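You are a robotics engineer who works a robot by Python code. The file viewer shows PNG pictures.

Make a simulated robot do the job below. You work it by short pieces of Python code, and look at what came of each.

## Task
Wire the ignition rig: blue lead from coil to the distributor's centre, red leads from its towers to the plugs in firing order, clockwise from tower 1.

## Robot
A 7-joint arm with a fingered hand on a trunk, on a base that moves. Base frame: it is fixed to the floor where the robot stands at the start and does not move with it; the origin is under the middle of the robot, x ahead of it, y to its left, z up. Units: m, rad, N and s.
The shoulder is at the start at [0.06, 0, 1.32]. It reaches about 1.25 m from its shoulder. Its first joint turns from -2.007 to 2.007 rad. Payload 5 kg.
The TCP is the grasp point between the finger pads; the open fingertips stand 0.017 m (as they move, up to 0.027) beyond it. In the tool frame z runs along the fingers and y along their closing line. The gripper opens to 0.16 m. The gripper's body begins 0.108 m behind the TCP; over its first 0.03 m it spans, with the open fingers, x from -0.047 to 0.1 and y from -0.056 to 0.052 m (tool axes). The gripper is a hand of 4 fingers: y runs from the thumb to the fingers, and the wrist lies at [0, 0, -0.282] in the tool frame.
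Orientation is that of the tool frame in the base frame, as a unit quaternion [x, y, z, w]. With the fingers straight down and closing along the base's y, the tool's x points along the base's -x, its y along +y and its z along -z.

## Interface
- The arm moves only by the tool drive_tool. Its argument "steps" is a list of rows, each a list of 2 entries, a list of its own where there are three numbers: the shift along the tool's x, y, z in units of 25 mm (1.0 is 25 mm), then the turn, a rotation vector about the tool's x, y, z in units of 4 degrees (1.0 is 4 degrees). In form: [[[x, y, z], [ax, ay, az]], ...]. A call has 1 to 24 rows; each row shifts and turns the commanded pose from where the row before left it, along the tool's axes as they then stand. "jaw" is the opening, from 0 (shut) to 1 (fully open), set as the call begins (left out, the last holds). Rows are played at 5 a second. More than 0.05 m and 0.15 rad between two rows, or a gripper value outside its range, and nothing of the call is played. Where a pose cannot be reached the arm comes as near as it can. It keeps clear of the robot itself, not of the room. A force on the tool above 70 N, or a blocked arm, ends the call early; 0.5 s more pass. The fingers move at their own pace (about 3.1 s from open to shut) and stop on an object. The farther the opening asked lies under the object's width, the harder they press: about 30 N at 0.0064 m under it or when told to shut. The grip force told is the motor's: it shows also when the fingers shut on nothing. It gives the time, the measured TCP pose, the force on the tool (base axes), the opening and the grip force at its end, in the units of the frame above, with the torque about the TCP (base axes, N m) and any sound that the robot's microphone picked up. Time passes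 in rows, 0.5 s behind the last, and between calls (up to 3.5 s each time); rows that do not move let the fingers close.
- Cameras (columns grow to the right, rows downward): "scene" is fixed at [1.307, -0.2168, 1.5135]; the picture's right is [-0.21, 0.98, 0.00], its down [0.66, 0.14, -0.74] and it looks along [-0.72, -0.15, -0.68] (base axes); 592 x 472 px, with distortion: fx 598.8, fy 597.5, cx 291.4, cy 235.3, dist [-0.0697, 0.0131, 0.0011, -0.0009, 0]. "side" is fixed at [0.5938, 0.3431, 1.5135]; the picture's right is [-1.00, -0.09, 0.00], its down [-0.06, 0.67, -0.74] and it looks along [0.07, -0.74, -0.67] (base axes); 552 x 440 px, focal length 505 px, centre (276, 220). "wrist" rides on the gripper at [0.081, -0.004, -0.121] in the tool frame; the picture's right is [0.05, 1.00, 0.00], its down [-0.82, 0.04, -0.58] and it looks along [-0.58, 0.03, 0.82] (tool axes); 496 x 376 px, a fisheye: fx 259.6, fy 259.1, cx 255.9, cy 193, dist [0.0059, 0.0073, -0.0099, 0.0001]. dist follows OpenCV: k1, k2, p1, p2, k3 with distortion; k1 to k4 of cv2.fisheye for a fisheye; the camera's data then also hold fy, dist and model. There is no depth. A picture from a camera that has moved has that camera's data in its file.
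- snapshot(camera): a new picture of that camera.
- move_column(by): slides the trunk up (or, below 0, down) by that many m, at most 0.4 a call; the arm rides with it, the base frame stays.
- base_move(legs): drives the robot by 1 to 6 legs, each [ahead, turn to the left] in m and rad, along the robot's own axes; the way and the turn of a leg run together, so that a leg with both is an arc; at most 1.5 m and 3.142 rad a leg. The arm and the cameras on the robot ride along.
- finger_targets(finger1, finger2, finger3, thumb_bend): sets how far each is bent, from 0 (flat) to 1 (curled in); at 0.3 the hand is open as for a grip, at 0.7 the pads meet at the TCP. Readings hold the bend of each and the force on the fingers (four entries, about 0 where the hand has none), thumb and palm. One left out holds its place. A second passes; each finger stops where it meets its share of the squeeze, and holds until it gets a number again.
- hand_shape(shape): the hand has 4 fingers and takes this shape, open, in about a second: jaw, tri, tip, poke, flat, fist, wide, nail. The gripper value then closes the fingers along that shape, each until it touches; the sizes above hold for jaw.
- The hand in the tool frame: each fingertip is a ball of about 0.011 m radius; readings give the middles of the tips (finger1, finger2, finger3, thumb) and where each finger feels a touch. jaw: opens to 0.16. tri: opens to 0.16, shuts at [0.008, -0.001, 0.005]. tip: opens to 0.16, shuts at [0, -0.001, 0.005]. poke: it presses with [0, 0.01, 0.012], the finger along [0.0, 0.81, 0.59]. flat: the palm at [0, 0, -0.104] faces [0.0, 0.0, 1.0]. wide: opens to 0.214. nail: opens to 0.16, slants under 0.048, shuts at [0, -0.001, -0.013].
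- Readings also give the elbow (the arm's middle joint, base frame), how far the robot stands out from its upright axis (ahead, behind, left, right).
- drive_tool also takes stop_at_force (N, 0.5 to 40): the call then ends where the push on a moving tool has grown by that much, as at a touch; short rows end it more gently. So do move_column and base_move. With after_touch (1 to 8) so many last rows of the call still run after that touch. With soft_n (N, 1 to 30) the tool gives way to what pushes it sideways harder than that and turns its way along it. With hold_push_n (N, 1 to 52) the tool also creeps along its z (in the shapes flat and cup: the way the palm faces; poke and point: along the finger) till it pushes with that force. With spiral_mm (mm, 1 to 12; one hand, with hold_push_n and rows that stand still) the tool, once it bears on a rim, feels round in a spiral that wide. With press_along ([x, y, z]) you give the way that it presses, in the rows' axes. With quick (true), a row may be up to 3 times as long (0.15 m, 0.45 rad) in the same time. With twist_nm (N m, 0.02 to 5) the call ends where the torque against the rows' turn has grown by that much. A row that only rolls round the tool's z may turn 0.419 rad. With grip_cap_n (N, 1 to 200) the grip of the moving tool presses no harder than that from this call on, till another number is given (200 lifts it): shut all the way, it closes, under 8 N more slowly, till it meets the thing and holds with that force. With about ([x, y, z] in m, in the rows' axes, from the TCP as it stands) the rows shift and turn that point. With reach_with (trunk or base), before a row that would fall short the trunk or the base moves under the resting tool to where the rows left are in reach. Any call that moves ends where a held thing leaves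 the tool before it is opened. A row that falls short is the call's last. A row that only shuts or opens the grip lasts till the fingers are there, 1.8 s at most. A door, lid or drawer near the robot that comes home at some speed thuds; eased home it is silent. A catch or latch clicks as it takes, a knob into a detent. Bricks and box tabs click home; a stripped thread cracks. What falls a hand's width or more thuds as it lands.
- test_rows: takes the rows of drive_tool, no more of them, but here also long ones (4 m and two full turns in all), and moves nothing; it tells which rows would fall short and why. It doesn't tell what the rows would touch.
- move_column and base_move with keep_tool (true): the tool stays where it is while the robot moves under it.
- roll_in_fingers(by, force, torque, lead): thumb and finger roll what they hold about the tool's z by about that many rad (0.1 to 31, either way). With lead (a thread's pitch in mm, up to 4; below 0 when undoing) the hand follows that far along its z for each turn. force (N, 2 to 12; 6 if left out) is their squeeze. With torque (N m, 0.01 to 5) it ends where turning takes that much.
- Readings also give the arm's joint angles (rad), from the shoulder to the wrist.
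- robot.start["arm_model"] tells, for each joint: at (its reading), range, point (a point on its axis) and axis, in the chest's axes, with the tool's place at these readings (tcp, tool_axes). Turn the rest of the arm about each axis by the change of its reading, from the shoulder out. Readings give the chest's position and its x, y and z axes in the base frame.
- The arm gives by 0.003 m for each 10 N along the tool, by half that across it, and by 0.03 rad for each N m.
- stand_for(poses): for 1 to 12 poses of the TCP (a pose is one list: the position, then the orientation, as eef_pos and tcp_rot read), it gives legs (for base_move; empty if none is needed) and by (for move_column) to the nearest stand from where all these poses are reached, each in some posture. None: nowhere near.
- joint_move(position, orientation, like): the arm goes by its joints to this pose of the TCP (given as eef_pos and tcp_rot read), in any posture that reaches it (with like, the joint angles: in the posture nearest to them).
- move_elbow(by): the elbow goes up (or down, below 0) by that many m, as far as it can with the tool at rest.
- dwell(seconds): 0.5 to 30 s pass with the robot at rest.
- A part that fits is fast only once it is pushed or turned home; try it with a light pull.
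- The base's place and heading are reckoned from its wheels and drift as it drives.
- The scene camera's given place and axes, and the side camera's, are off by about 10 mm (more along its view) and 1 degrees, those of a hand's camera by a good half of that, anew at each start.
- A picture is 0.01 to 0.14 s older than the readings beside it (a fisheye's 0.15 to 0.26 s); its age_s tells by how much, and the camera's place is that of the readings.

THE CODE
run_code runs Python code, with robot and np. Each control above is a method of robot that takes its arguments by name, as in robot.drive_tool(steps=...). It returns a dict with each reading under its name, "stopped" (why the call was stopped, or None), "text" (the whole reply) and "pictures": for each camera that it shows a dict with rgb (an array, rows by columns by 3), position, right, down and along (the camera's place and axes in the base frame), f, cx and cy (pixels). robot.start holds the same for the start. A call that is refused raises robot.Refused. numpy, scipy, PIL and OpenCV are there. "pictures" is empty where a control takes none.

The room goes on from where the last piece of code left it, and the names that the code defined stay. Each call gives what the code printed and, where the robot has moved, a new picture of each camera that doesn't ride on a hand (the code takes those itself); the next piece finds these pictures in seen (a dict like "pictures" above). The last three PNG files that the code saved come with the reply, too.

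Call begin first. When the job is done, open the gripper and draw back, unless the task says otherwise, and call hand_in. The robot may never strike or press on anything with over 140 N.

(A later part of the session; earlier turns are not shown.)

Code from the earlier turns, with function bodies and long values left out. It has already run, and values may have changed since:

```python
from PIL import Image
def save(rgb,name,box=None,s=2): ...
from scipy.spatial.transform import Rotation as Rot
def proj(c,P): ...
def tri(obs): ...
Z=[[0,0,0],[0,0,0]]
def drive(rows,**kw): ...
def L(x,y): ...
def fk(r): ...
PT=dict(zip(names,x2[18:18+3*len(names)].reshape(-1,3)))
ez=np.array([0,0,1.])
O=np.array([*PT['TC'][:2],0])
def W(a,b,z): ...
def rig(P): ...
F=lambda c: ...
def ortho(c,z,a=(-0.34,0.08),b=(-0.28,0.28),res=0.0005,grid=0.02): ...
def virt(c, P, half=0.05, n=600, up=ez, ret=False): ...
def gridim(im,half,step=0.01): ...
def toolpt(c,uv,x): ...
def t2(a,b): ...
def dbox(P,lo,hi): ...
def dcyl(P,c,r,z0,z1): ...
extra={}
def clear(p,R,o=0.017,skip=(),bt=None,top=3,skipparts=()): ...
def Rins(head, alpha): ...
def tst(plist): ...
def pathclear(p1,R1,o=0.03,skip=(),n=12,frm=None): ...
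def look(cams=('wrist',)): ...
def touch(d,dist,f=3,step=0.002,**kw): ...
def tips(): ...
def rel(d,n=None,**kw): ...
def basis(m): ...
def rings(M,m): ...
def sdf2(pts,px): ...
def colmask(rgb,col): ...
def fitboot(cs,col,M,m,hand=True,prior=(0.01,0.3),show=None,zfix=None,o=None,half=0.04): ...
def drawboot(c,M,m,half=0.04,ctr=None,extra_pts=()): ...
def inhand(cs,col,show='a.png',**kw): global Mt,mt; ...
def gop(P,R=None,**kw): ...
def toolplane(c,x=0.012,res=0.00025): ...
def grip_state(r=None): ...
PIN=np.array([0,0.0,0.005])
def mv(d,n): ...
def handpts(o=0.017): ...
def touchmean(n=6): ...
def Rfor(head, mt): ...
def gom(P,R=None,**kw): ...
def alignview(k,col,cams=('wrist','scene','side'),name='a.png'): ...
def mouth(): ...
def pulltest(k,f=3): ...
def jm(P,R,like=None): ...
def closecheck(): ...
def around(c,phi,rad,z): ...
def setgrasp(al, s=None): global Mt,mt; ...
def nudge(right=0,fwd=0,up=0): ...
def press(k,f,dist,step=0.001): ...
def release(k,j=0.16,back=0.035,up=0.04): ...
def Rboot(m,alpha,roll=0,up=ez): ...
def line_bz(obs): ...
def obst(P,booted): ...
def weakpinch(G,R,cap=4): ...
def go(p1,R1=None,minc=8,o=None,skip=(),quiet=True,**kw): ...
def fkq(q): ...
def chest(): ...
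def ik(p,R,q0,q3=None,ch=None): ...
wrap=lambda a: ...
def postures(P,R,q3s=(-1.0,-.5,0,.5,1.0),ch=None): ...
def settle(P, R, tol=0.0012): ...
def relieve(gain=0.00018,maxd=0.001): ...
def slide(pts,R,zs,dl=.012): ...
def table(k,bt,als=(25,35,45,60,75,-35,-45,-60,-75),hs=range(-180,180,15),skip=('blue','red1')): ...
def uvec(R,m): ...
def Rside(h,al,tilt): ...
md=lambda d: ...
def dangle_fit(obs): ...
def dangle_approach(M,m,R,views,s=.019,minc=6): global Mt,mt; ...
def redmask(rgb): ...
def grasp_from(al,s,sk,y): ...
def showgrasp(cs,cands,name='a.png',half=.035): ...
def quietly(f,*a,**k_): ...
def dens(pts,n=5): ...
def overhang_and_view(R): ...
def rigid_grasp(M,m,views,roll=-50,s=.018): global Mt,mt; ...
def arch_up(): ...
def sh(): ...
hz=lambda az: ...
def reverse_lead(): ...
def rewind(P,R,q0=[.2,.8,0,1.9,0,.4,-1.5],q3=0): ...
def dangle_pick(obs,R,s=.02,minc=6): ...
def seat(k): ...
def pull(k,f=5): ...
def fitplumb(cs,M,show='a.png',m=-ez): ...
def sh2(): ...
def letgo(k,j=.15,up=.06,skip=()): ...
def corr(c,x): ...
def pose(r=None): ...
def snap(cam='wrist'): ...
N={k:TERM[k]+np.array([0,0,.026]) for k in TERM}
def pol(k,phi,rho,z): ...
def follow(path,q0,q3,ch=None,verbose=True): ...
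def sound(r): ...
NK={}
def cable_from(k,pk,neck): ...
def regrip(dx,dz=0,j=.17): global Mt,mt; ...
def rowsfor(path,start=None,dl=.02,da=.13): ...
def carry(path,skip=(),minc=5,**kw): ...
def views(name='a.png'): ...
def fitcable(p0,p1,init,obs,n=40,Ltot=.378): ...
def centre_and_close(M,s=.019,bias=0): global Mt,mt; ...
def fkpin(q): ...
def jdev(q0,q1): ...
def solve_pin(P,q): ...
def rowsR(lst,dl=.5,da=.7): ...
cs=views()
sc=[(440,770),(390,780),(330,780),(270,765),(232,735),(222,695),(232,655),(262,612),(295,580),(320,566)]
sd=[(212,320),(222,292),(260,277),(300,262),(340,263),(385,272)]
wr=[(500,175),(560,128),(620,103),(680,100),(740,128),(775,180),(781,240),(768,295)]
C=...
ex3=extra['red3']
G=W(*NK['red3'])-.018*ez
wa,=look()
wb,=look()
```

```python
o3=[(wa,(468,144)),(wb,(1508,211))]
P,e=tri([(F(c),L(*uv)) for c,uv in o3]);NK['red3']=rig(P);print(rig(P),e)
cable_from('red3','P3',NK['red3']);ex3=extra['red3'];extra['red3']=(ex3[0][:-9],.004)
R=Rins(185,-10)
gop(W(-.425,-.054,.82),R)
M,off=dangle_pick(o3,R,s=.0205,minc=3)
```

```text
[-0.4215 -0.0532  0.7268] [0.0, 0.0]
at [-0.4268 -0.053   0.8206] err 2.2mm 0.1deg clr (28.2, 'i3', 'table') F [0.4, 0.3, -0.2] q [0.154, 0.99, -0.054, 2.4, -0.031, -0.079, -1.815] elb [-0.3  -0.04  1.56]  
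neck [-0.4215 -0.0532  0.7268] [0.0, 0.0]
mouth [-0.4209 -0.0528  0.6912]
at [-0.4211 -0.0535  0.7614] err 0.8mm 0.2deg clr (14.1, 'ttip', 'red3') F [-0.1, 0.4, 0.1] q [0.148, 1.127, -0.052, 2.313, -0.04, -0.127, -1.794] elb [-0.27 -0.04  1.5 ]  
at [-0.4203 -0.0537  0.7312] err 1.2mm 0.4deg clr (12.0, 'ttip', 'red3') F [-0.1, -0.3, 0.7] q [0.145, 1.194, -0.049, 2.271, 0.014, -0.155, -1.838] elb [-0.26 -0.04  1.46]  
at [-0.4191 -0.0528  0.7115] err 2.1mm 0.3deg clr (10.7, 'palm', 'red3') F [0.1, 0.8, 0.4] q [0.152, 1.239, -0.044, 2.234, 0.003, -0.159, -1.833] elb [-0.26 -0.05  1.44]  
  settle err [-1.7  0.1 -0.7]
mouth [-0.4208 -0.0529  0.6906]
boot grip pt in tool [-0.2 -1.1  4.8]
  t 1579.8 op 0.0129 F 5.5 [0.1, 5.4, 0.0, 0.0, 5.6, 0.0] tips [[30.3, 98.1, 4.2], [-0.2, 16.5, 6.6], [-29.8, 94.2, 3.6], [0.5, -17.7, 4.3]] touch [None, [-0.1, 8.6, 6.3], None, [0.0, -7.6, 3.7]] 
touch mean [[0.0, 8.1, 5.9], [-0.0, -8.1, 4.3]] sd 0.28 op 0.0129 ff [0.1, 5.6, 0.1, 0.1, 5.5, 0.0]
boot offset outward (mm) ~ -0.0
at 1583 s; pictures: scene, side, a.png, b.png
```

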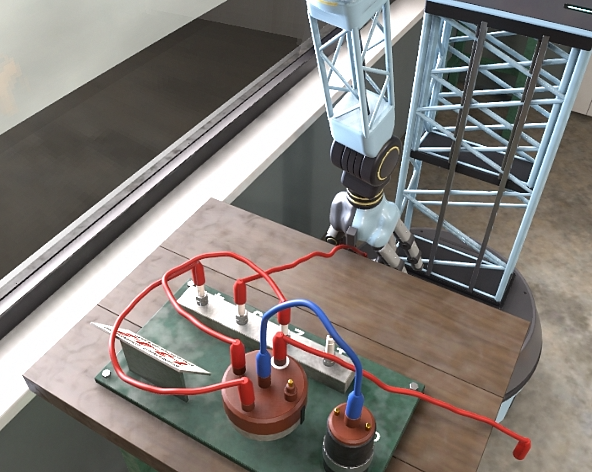

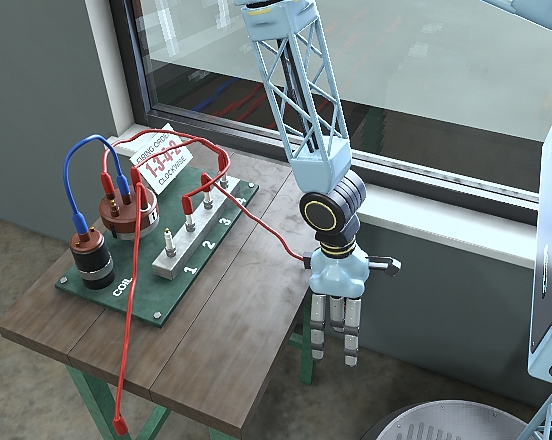

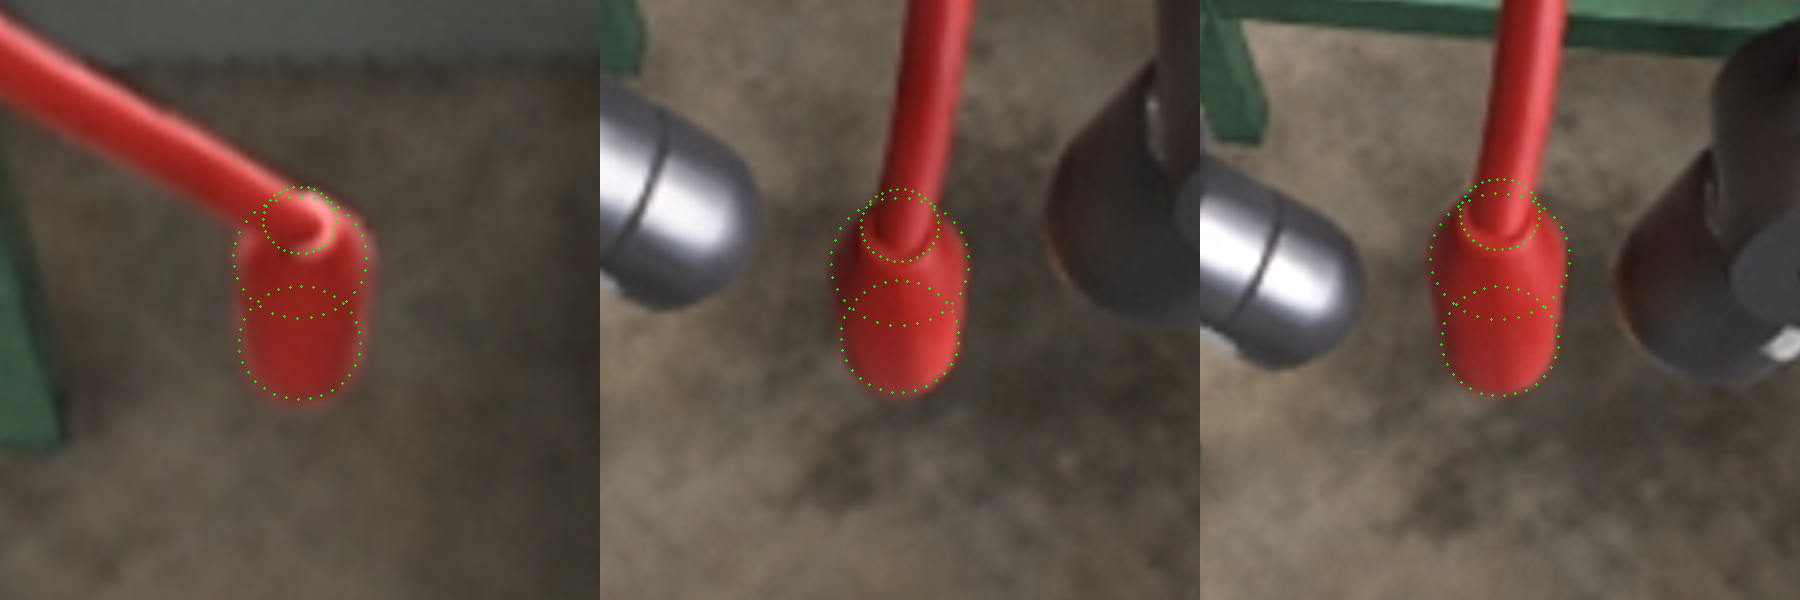

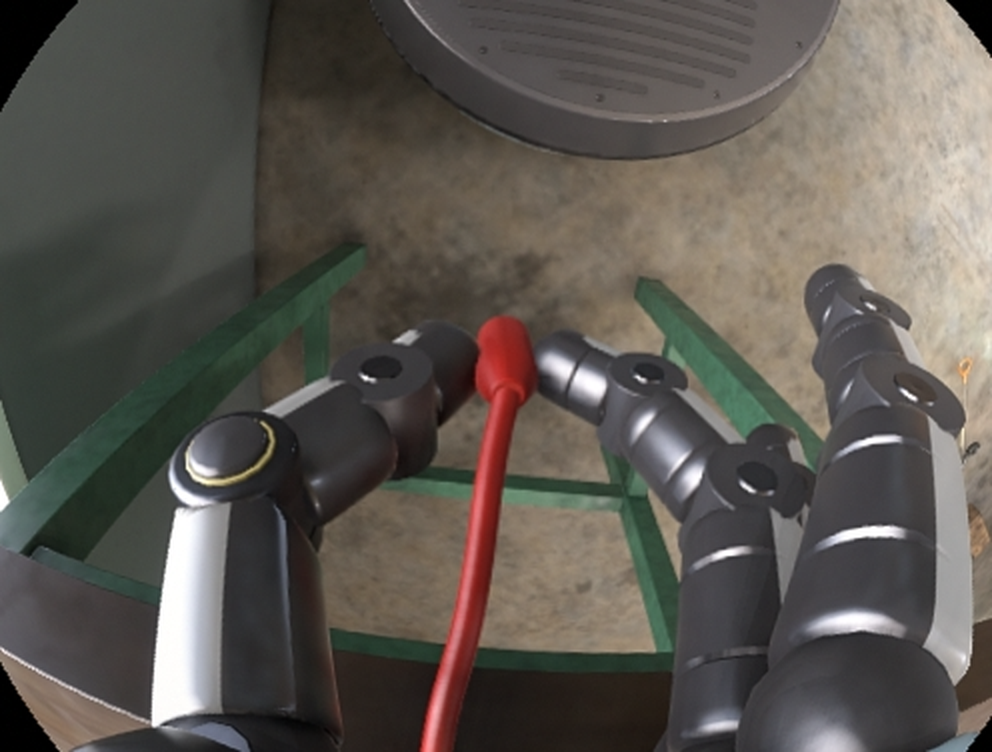

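```python
path3=[(pol('P3',171,.32,.82),182,-12),(pol('P3',168,.32,.93),172,-20),(pol('P3',150,.32,1.0),145,-22),(pol('P3',128,.31,1.02),110,-22),(pol('P3',108,.28,1.02),65,-20),(pol('P3',96,.225,1.02),15,-15),(W(-.12,.07,1.0),-30,-12),(W(-.10,.045,.968),-48,-10),(W(-.055,.04,.966),-62,-10),(PT['Ta']+.032*ez,-80,-10),(PT['Ta']+.006*ez,-80,-10)]
t=robot.test_rows(steps=rowsfor(path3,dl=.5,da=.7));print(t['text'].split('fingertips')[0])
for P,h,al in path3[4:]:
    R=Rins(h,al);print(rig(P).round(3),h,clear(P-R@PIN,R,.016,skip=('red3','Ta'),top=4))
if 'every row' in t['text']:
    drive([Z]*3,jaw=0,grip_cap_n=25);grip_state()
    carry(path3[:4],skip=('red3',))
    cs=views()
```

```text
every row is in reach

[-0.192  0.162  1.02 ] 65 [(57.1, 'i1', 'blue'), (81.3, 'i1', 'coil'), (83.1, 'i3', 'blue'), (94.3, 'i3', 'coil')]
[-0.129  0.119  1.02 ] 15 [(56.1, 'i1', 'blue'), (65.9, 'i1', 'T1'), (76.7, 'i1', 'red1'), (79.6, 'i3', 'P2')]
[-0.12  0.07  1.  ] -30 [(64.7, 'i1', 'P2'), (73.6, 'cam', 'blue'), (74.4, 'i1', 'red2'), (80.8, 't', 'blue')]
[-0.1    0.045  0.968] -48 [(38.7, 'nail', 'red1'), (42.5, 'ttip', 'red1'), (43.4, 'i1', 'P2'), (45.3, 't', 'blue')]
[-0.055  0.04   0.966] -62 [(2.9, 't', 'blue'), (6.5, 'palm', 'blue'), (22.0, 'nail', 'red1'), (23.9, 'ftip', 'red1')]
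[-0.     0.036  0.961] -80 [(-10.8, 'palm', 'blue'), (13.9, 'wrist', 'blue'), (14.0, 't', 'blue'), (17.5, 'i1', 'blue')]
[-0.     0.036  0.935] -80 [(-26.7, 'palm', 'blue'), (-11.9, 'wrist', 'blue'), (-2.1, 'cam', 'blue'), (5.0, 'f', 'red1')]
  t 1584.2 op 0.0123 F 25.0 [0.0, 22.7, 0.1, 0.0, 22.6, 0.0] tips [[30.2, 96.2, 3.6], [-0.4, 16.3, 5.6], [-29.8, 96.1, 3.9], [-0.3, -17.3, 3.2]] touch [None, [0.2, 9.6, 4.6], None, [0.6, -7.9, 3.2]] 
at [-0.4205 -0.0532  0.8211] err 1.8mm 0.2deg clr (14.4, 'i3', 'table') F [0.3, -0.3, 0.2] q [0.148, 0.984, -0.054, 2.368, -0.009, -0.009, -1.784] elb [-0.3  -0.04  1.56]  
    op 0.0123 [0.2, 22.7, 0.1, 0.0, 22.6, 0.0] [None, [-0.0001, 0.0091, 0.005], None, [0.0, -0.0082, 0.0039]]
at [-0.4182 -0.0392  0.9303] err 1.2mm 0.2deg clr (36.2, 'i3', 'table') F [0.5, -0.8, -0.9] q [0.117, 0.747, -0.075, 2.372, 0.096, 0.377, -1.709] elb [-0.37 -0.02  1.66]  
    op 0.0123 [0.0, 22.6, 0.0, 0.0, 22.6, 0.1] [None, [-0.0001, 0.0092, 0.0053], None, [0.0004, -0.0088, 0.0041]]
at [-0.3837  0.0584  0.9988] err 3.5mm 0.3deg clr (112.7, 'i3', 'table') F [-0.3, 0.1, -0.9] q [0.052, 0.599, -0.017, 2.356, 0.389, 0.553, -1.398] elb [-0.42  0.01  1.71]  
    op 0.0123 [0.0, 22.6, 0.0, 0.0, 22.6, 0.1] [None, [-0.0012, 0.0088, 0.0048], None, [0.0001, -0.0078, 0.0041]]
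at [-0.2933  0.1372  1.0217] err 4.1mm 0.4deg clr (154.6, 'i3', 'blue') F [0.2, 0.3, -0.6] q [-0.003, 0.576, 0.017, 2.276, 0.744, 0.541, -1.016] elb [-0.43  0.03  1.72]  
    op 0.0123 [0.0, 22.7, 0.1, 0.1, 22.6, 0.0] [None, [-0.0005, 0.009, 0.0046], None, [0.0003, -0.008, 0.004]]
at 1592 s; pictures: scene, side, a.png
```

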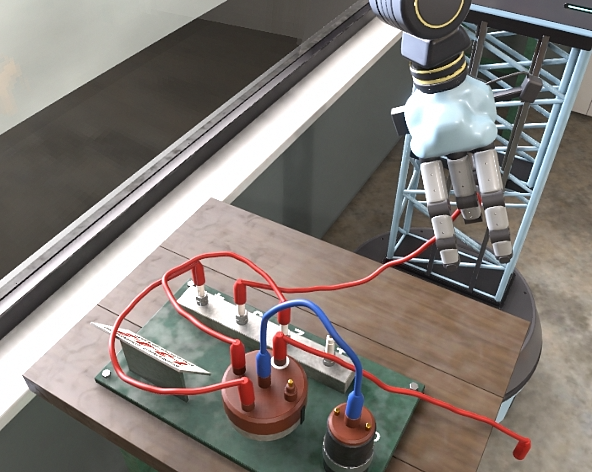

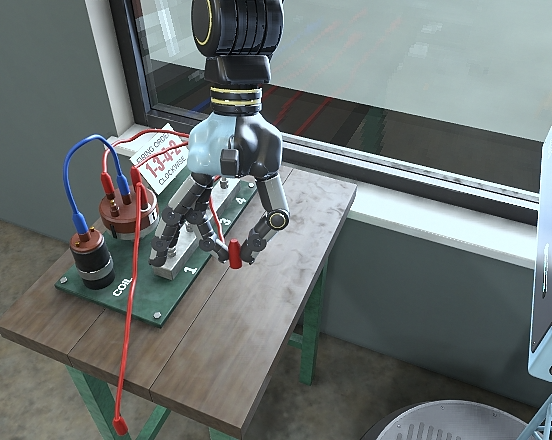

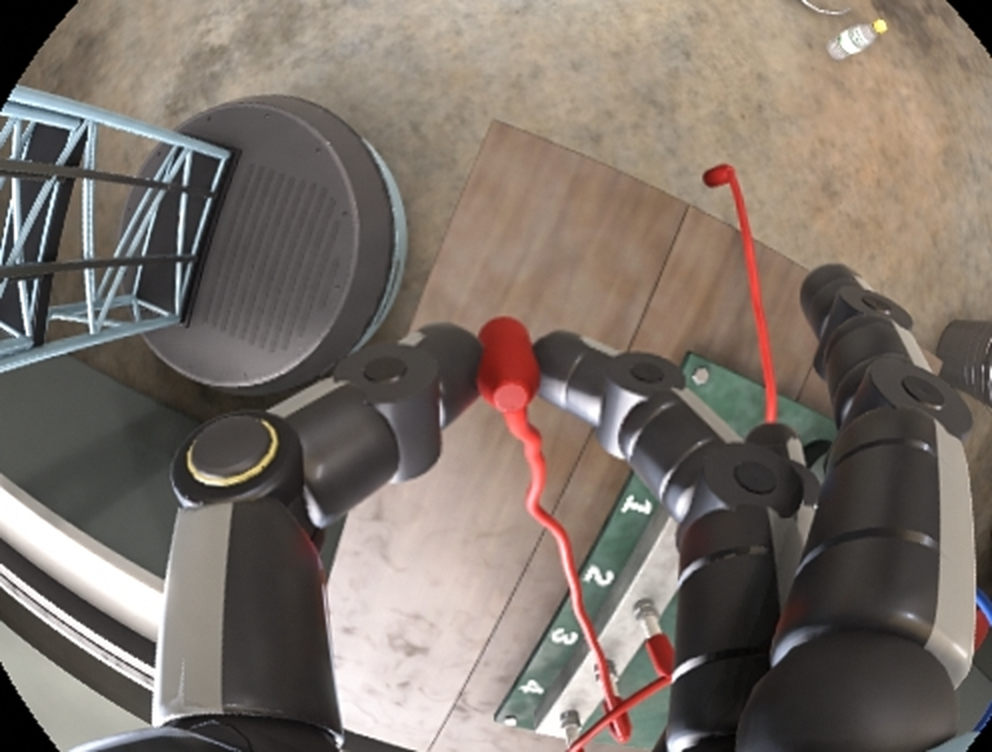

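```python
carry(path3[4:6],skip=('red3',))
cs=views();save(cs[1]['rgb'],'b.png')
```

```text
at [-0.1929  0.16    1.019 ] err 2.3mm 0.3deg clr (57.1, 'i1', 'blue') F [-0.8, -0.5, -0.7] q [-0.098, 0.597, -0.01, 2.213, 1.117, 0.34, -0.539] elb [-0.42  0.06  1.71]  
    op 0.0123 [0.0, 22.8, 0.0, 0.0, 22.8, 0.0] [None, [0.0001, 0.0089, 0.0051], None, [0.0002, -0.0085, 0.0043]]
at [-0.1275  0.1203  1.0205] err 1.6mm 0.4deg clr (49.2, 'i1', 'blue') F [-0.8, 0.6, -1.0] q [-0.463, 0.653, -0.387, 2.126, 1.126, 0.281, 0.407] elb [-0.43  0.16  1.69]  
    op 0.0123 [0.0, 22.7, 0.0, 0.1, 22.9, 0.0] [None, [0.0007, 0.0087, 0.0042], None, [0.0001, -0.0081, 0.0034]]
at 1597 s; pictures: scene, side, a.png, b.png
```

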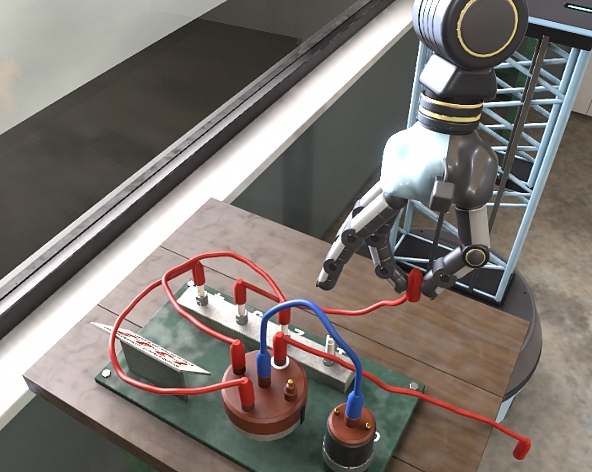

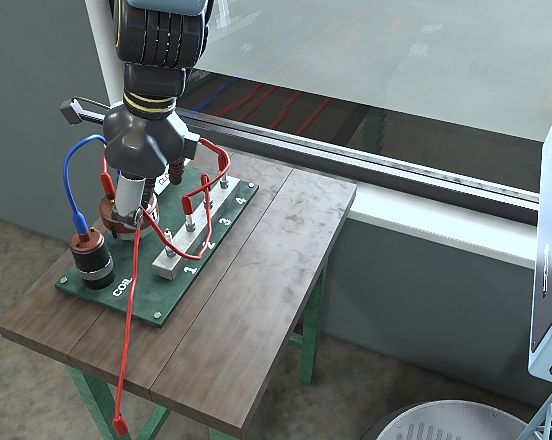

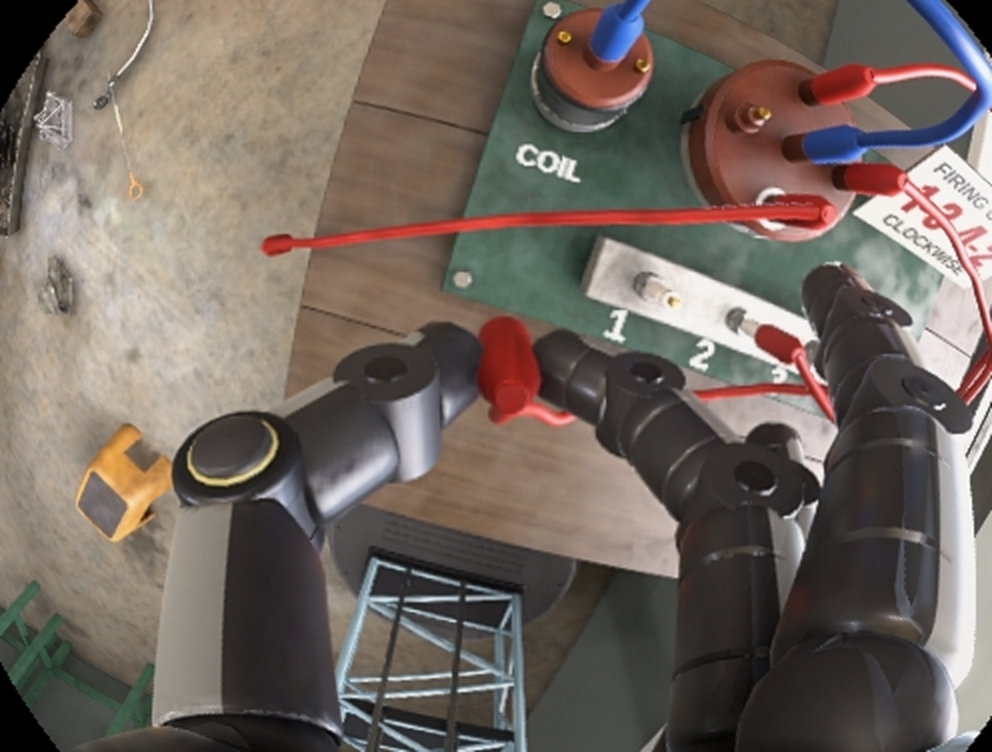

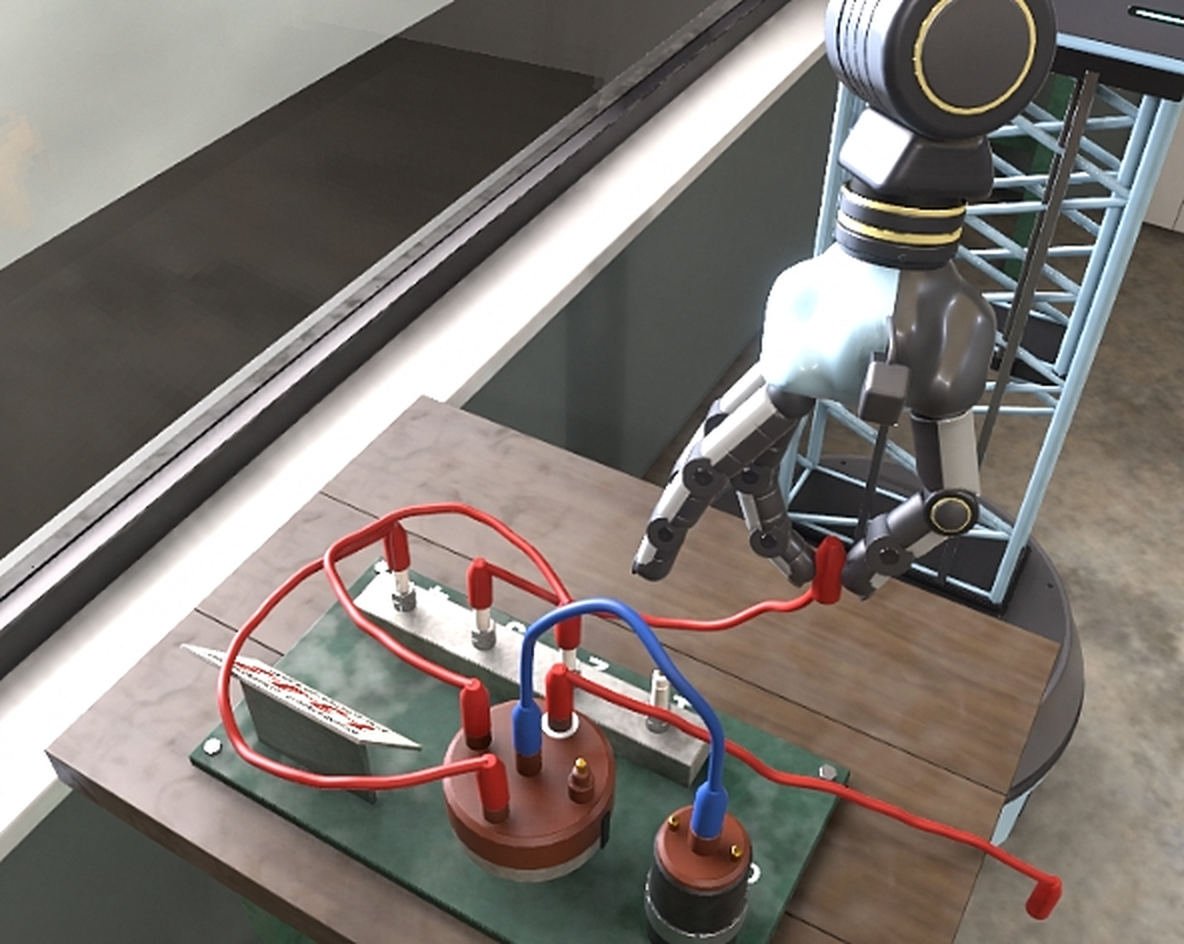

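```python
carry([(W(-.115,.08,.995),-25,-12),(W(-.095,.052,.97),-48,-10)],skip=('red3',))
cs=views('c.png');save(cs[1]['rgb'],'b.png')
showgrasp(cs,[(-15,.0205,-2,-.001),(-10,.0205,-2,-.001),(-5,.0205,-2,-.001)])
```

```text
at [-0.1159  0.079   0.9962] err 1.8mm 0.4deg clr (55.6, 'i1', 'blue') F [0.1, 0.8, 0.3] q [-0.73, 0.852, -0.747, 2.039, 1.094, 0.461, 1.222] elb [-0.42  0.27  1.63]  
    op 0.0123 [0.0, 22.7, 0.0, 0.0, 22.9, 0.0] [None, [-0.0003, 0.0087, 0.0054], None, [0.0, -0.0084, 0.0034]]
at [-0.0951  0.0514  0.9699] err 0.7mm 0.4deg clr (38.2, 't', 'blue') F [0.5, -0.3, -0.2] q [-0.745, 1.0, -0.852, 1.937, 1.117, 0.602, 1.627] elb [-0.4   0.3   1.57]  
    op 0.0123 [0.0, 22.7, 0.0, 0.0, 22.8, 0.1] [None, [0.0002, 0.0089, 0.0044], None, [-0.0006, -0.0084, 0.004]]
at 1600 s; pictures: scene, side, c.png, b.png, a.png
```

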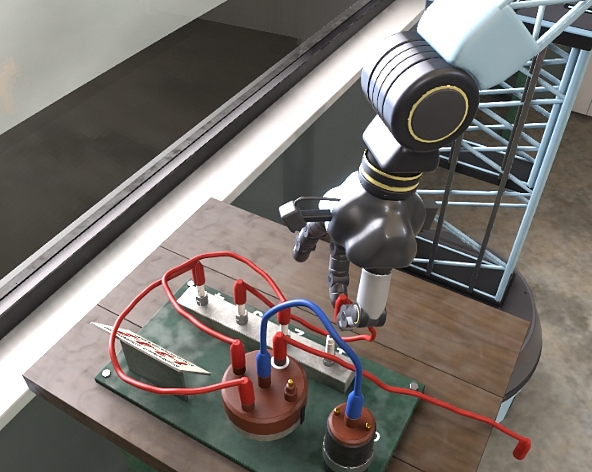

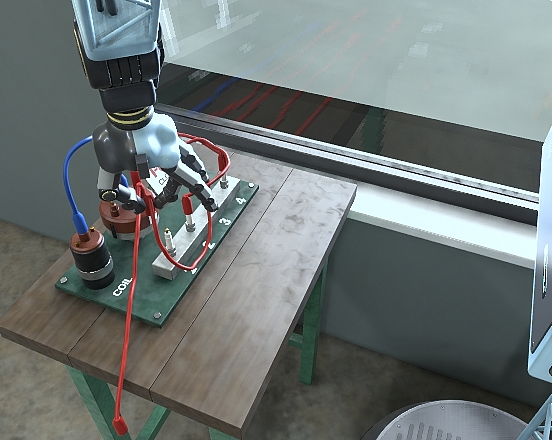

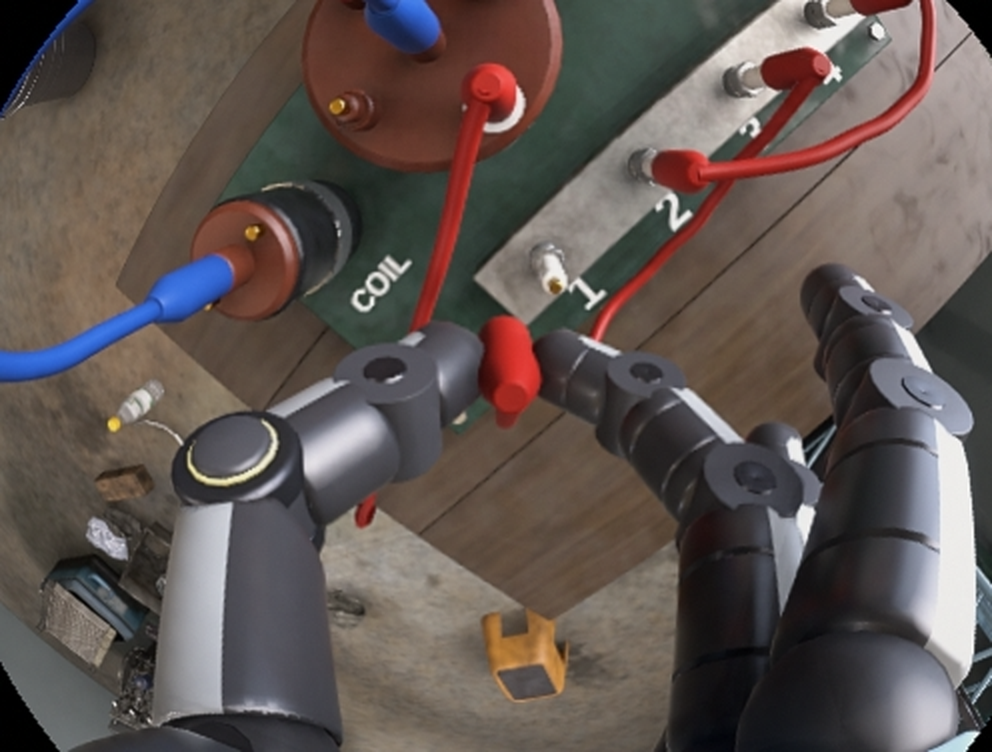

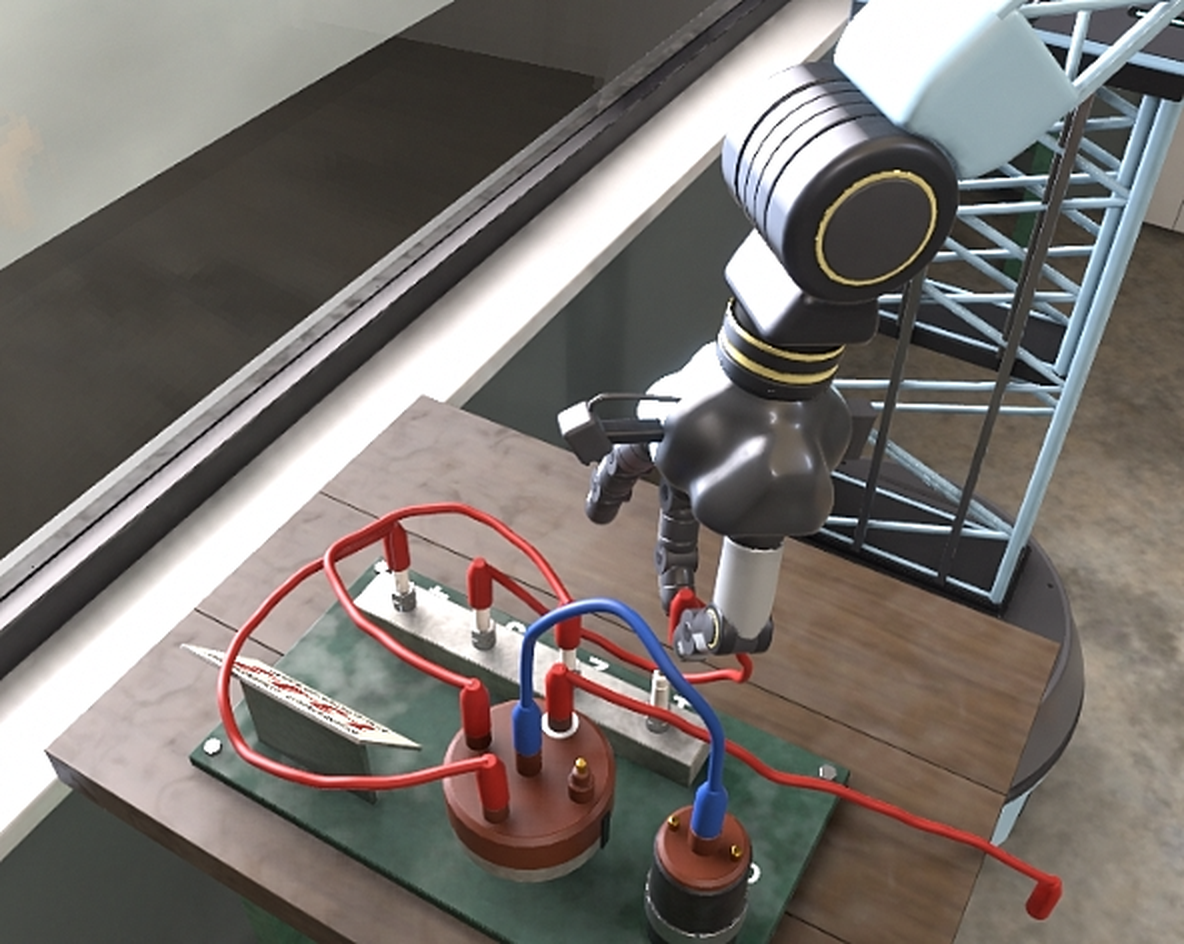

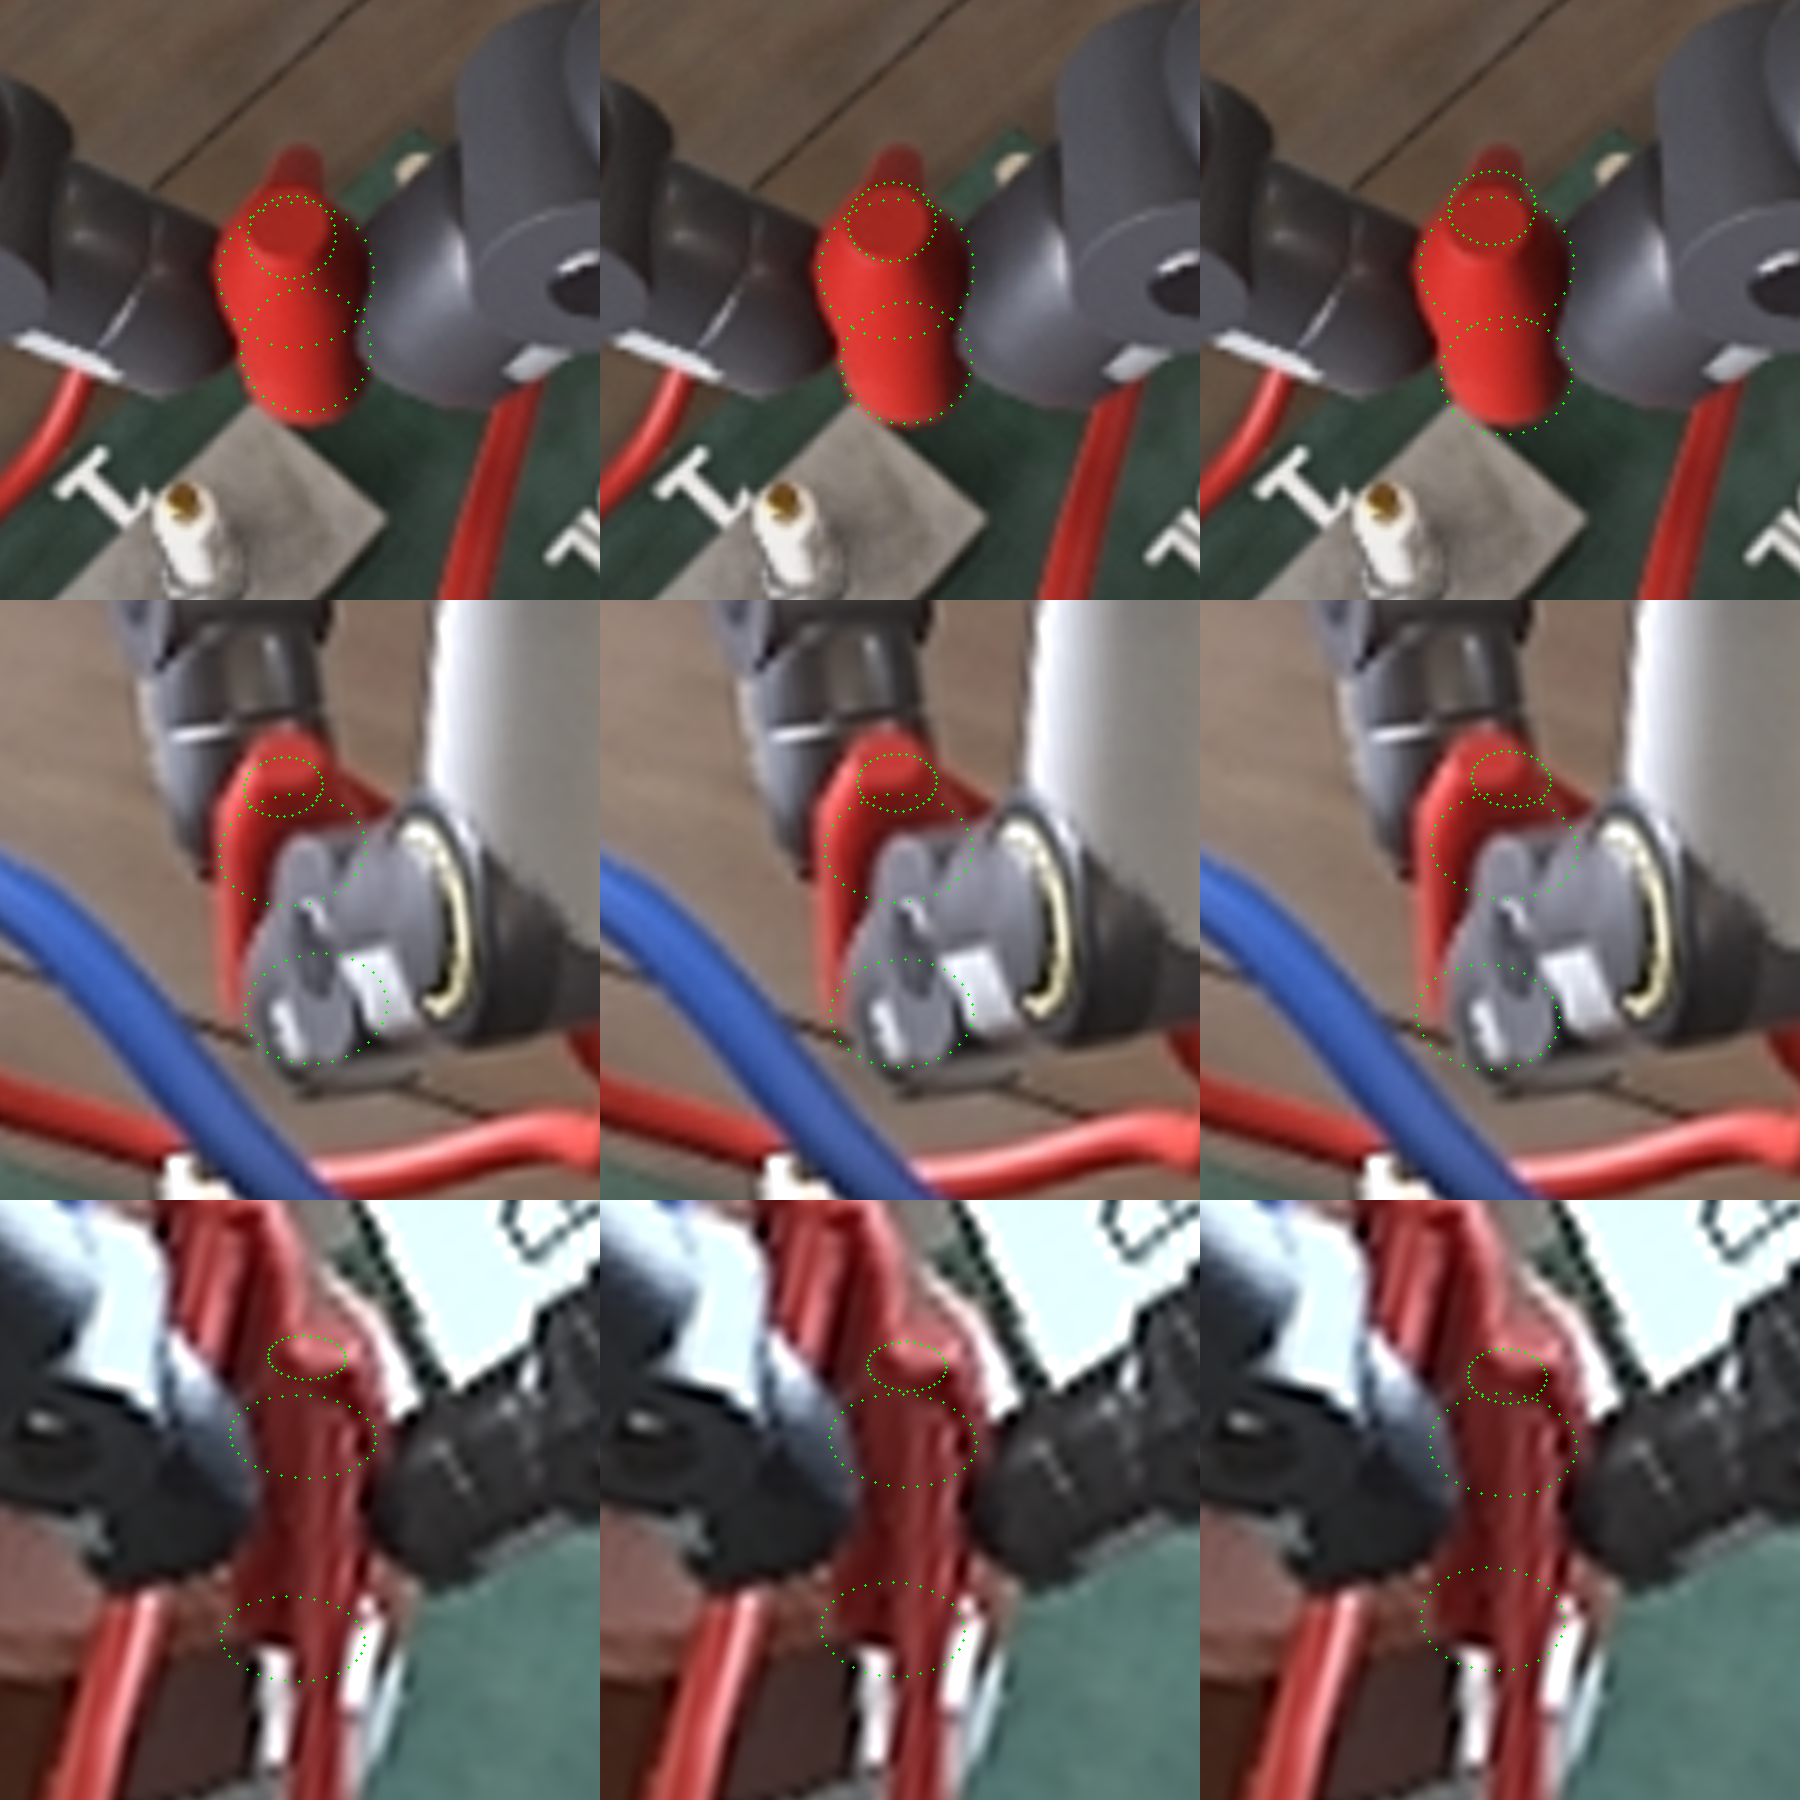

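```python
Mt,mt=grasp_from(-10,.0205,-3,-.0007)
def Rfor2(head,mt):
    al=np.degrees(np.arctan2(mt[0],mt[2]));R=Rins(head,al);v=R@mt
    ax=np.cross(v,-ez);s=np.linalg.norm(ax)
    return (Rot.from_rotvec(ax/s*np.arcsin(s)).as_matrix() if s>1e-9 else np.eye(3))@R
Ri=Rfor(-85,mt);print(rig(O+Ri@mt),rig(O+Ri[:,0]),rig(O+Ri[:,1]))
gop(W(-.06,.042,.966),Rins(-68,-10),skip=('red3','blue'),dl=.008,stop_at_force=4,minc=3)
gom(W(-.028,.038,.945),Rfor(-80,mt),skip=('red3','blue'),dl=.006,stop_at_force=4,minc=3)
cs=views('c.png');save(cs[1]['rgb'],'b.png');save(cs[2]['rgb'],'a.png')
```

```text
[ 0.  0. -1.] [ 0.0949 -0.9803  0.1734] [-0.9948 -0.087   0.0523]
at [-0.0604  0.0434  0.9663] err 1.5mm 0.1deg clr (23.7, 'nail', 'red1') F [-0.3, 0.4, -0.9] q [-0.759, 1.124, -0.953, 1.792, 1.068, 0.763, 2.077] elb [-0.38  0.32  1.51]  
at [-0.0286  0.0369  0.9634] err 2.1mm 0.3deg clr (11.7, 'nail', 'red1') F [-0.3, 0.7, -0.5] q [-0.728, 1.232, -1.021, 1.621, 1.016, 0.948, 2.37] elb [-0.35  0.32  1.47]  
   mouth [-0.028   0.0371  0.9431]
at 1605 s; pictures: scene, side, c.png, b.png, a.png
```

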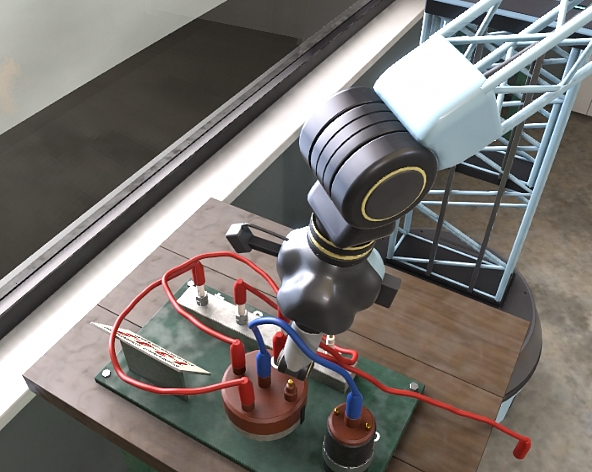

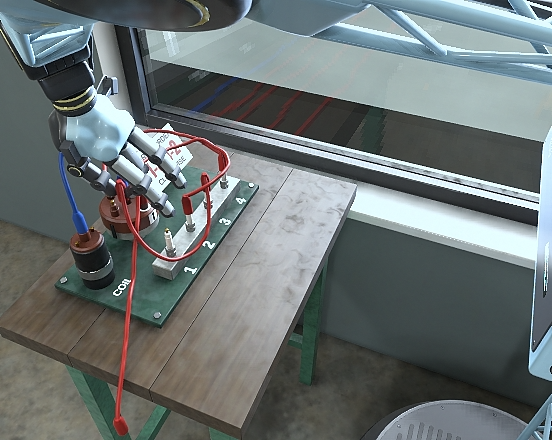

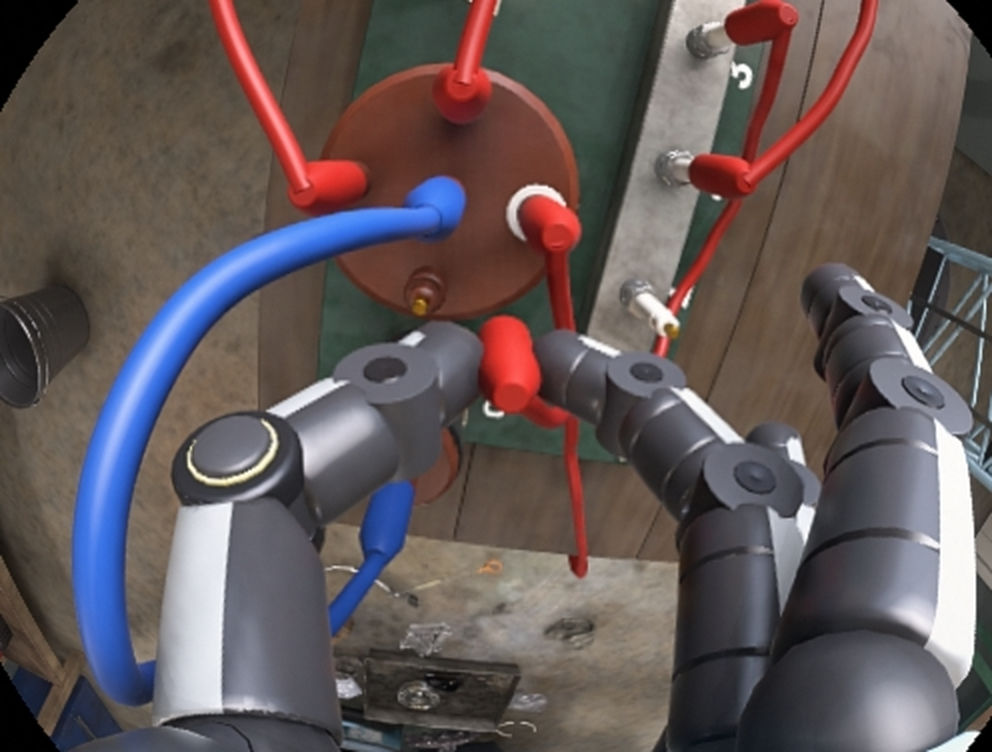

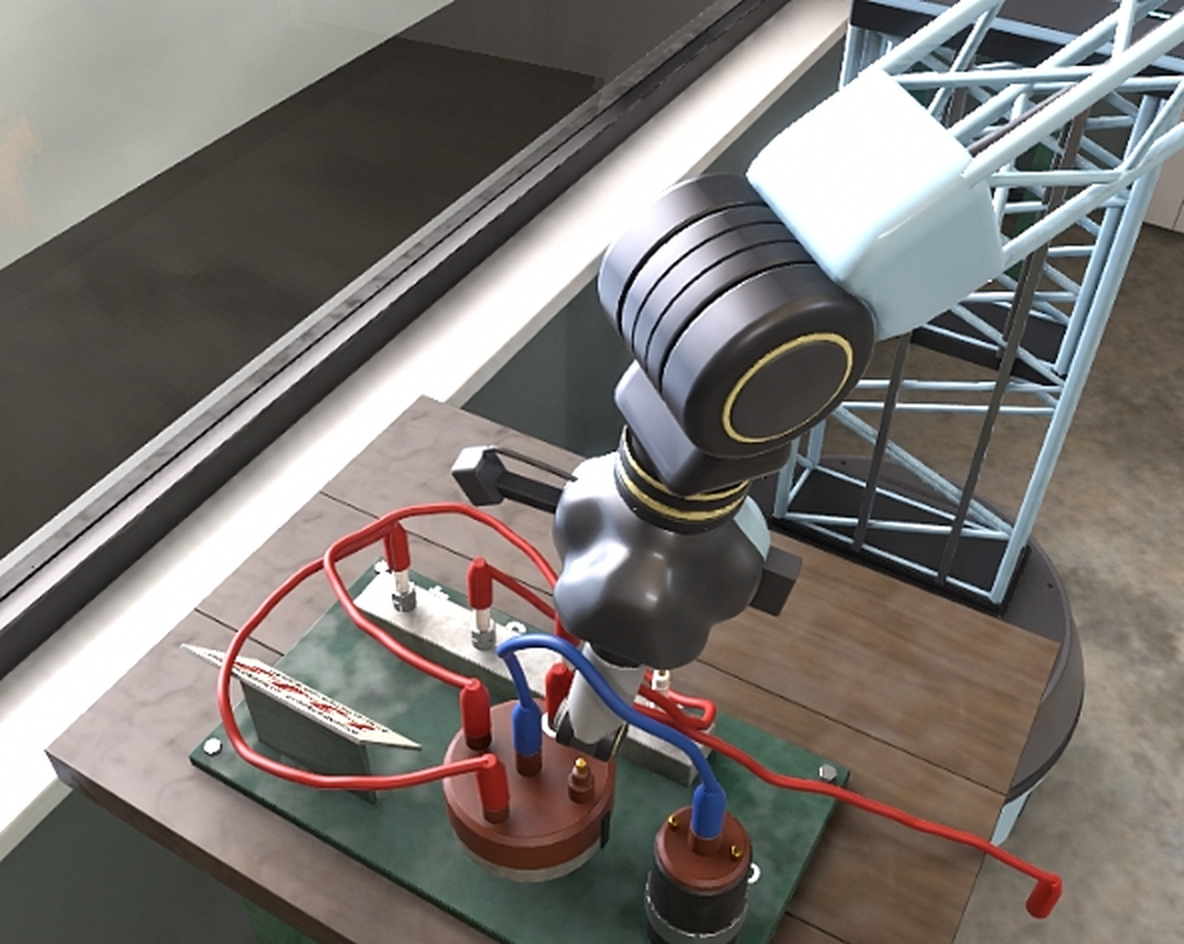

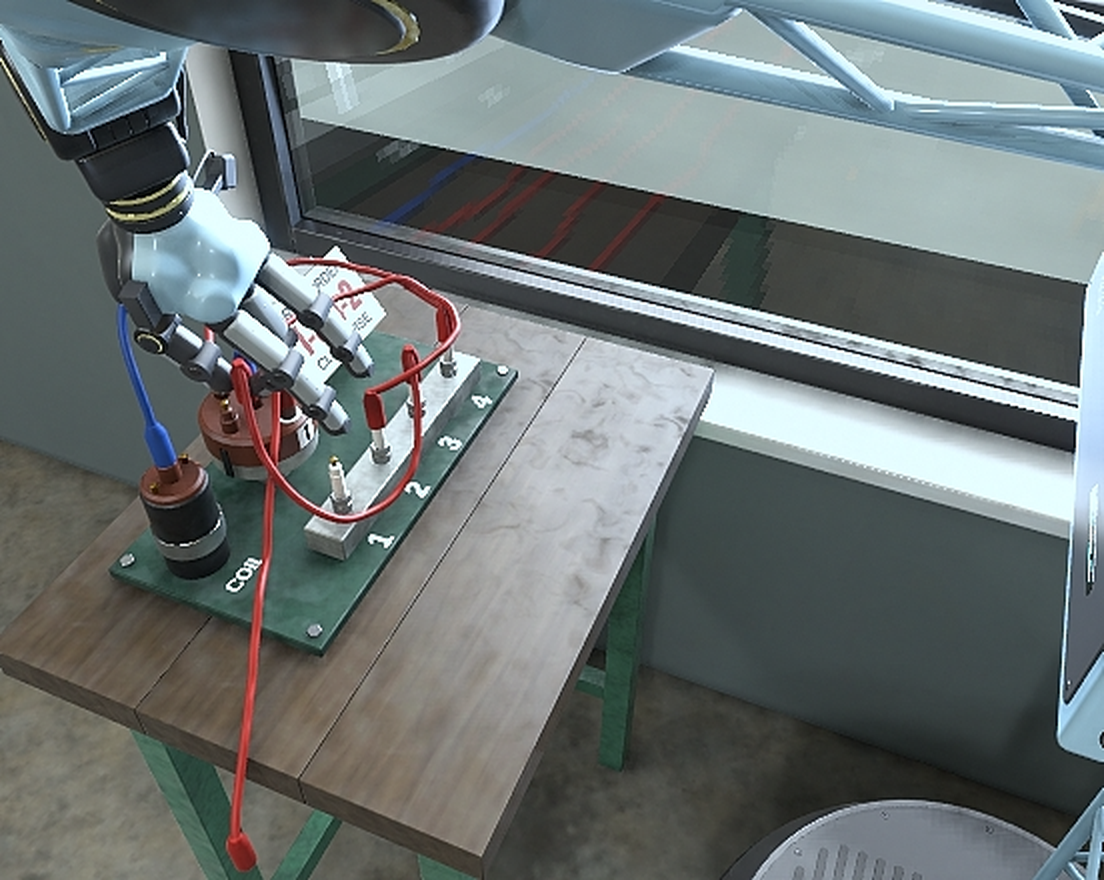

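```python
Ri=Rfor(-83,mt)
gom(PT['Ta']+.013*ez,Ri,skip=('Ta','red3','blue'),dl=.005,stop_at_force=4,minc=2)
gom(PT['Ta']+.007*ez,Ri,skip=('Ta','red3','blue'),dl=.004,stop_at_force=4,minc=2)
cs=alignview('Ta','red');save(cs[0]['rgb'],'c.png');save(cs[1]['rgb'],'b.png')
```

```text
at [-0.0013  0.0352  0.9617] err 0.8mm 0.7deg clr (9.3, 'nail', 'red1') F [-1.6, 1.5, -2.6] q [-0.698, 1.265, -1.028, 1.536, 1.004, 0.983, 2.456] elb [-0.34  0.31  1.45]  
   mouth [-0.0005  0.0352  0.9415]
at [-0.0001  0.0349  0.9589] err 3.1mm 0.4deg clr (17.7, 'f', 'red1') F [-1.3, 1.2, -0.8] q [-0.684, 1.269, -1.019, 1.522, 1.007, 0.993, 2.463] elb [-0.34  0.3   1.45]  
   mouth [0.0005 0.0352 0.9386]
at 1608 s; pictures: scene, side, a.png, c.png, b.png
```

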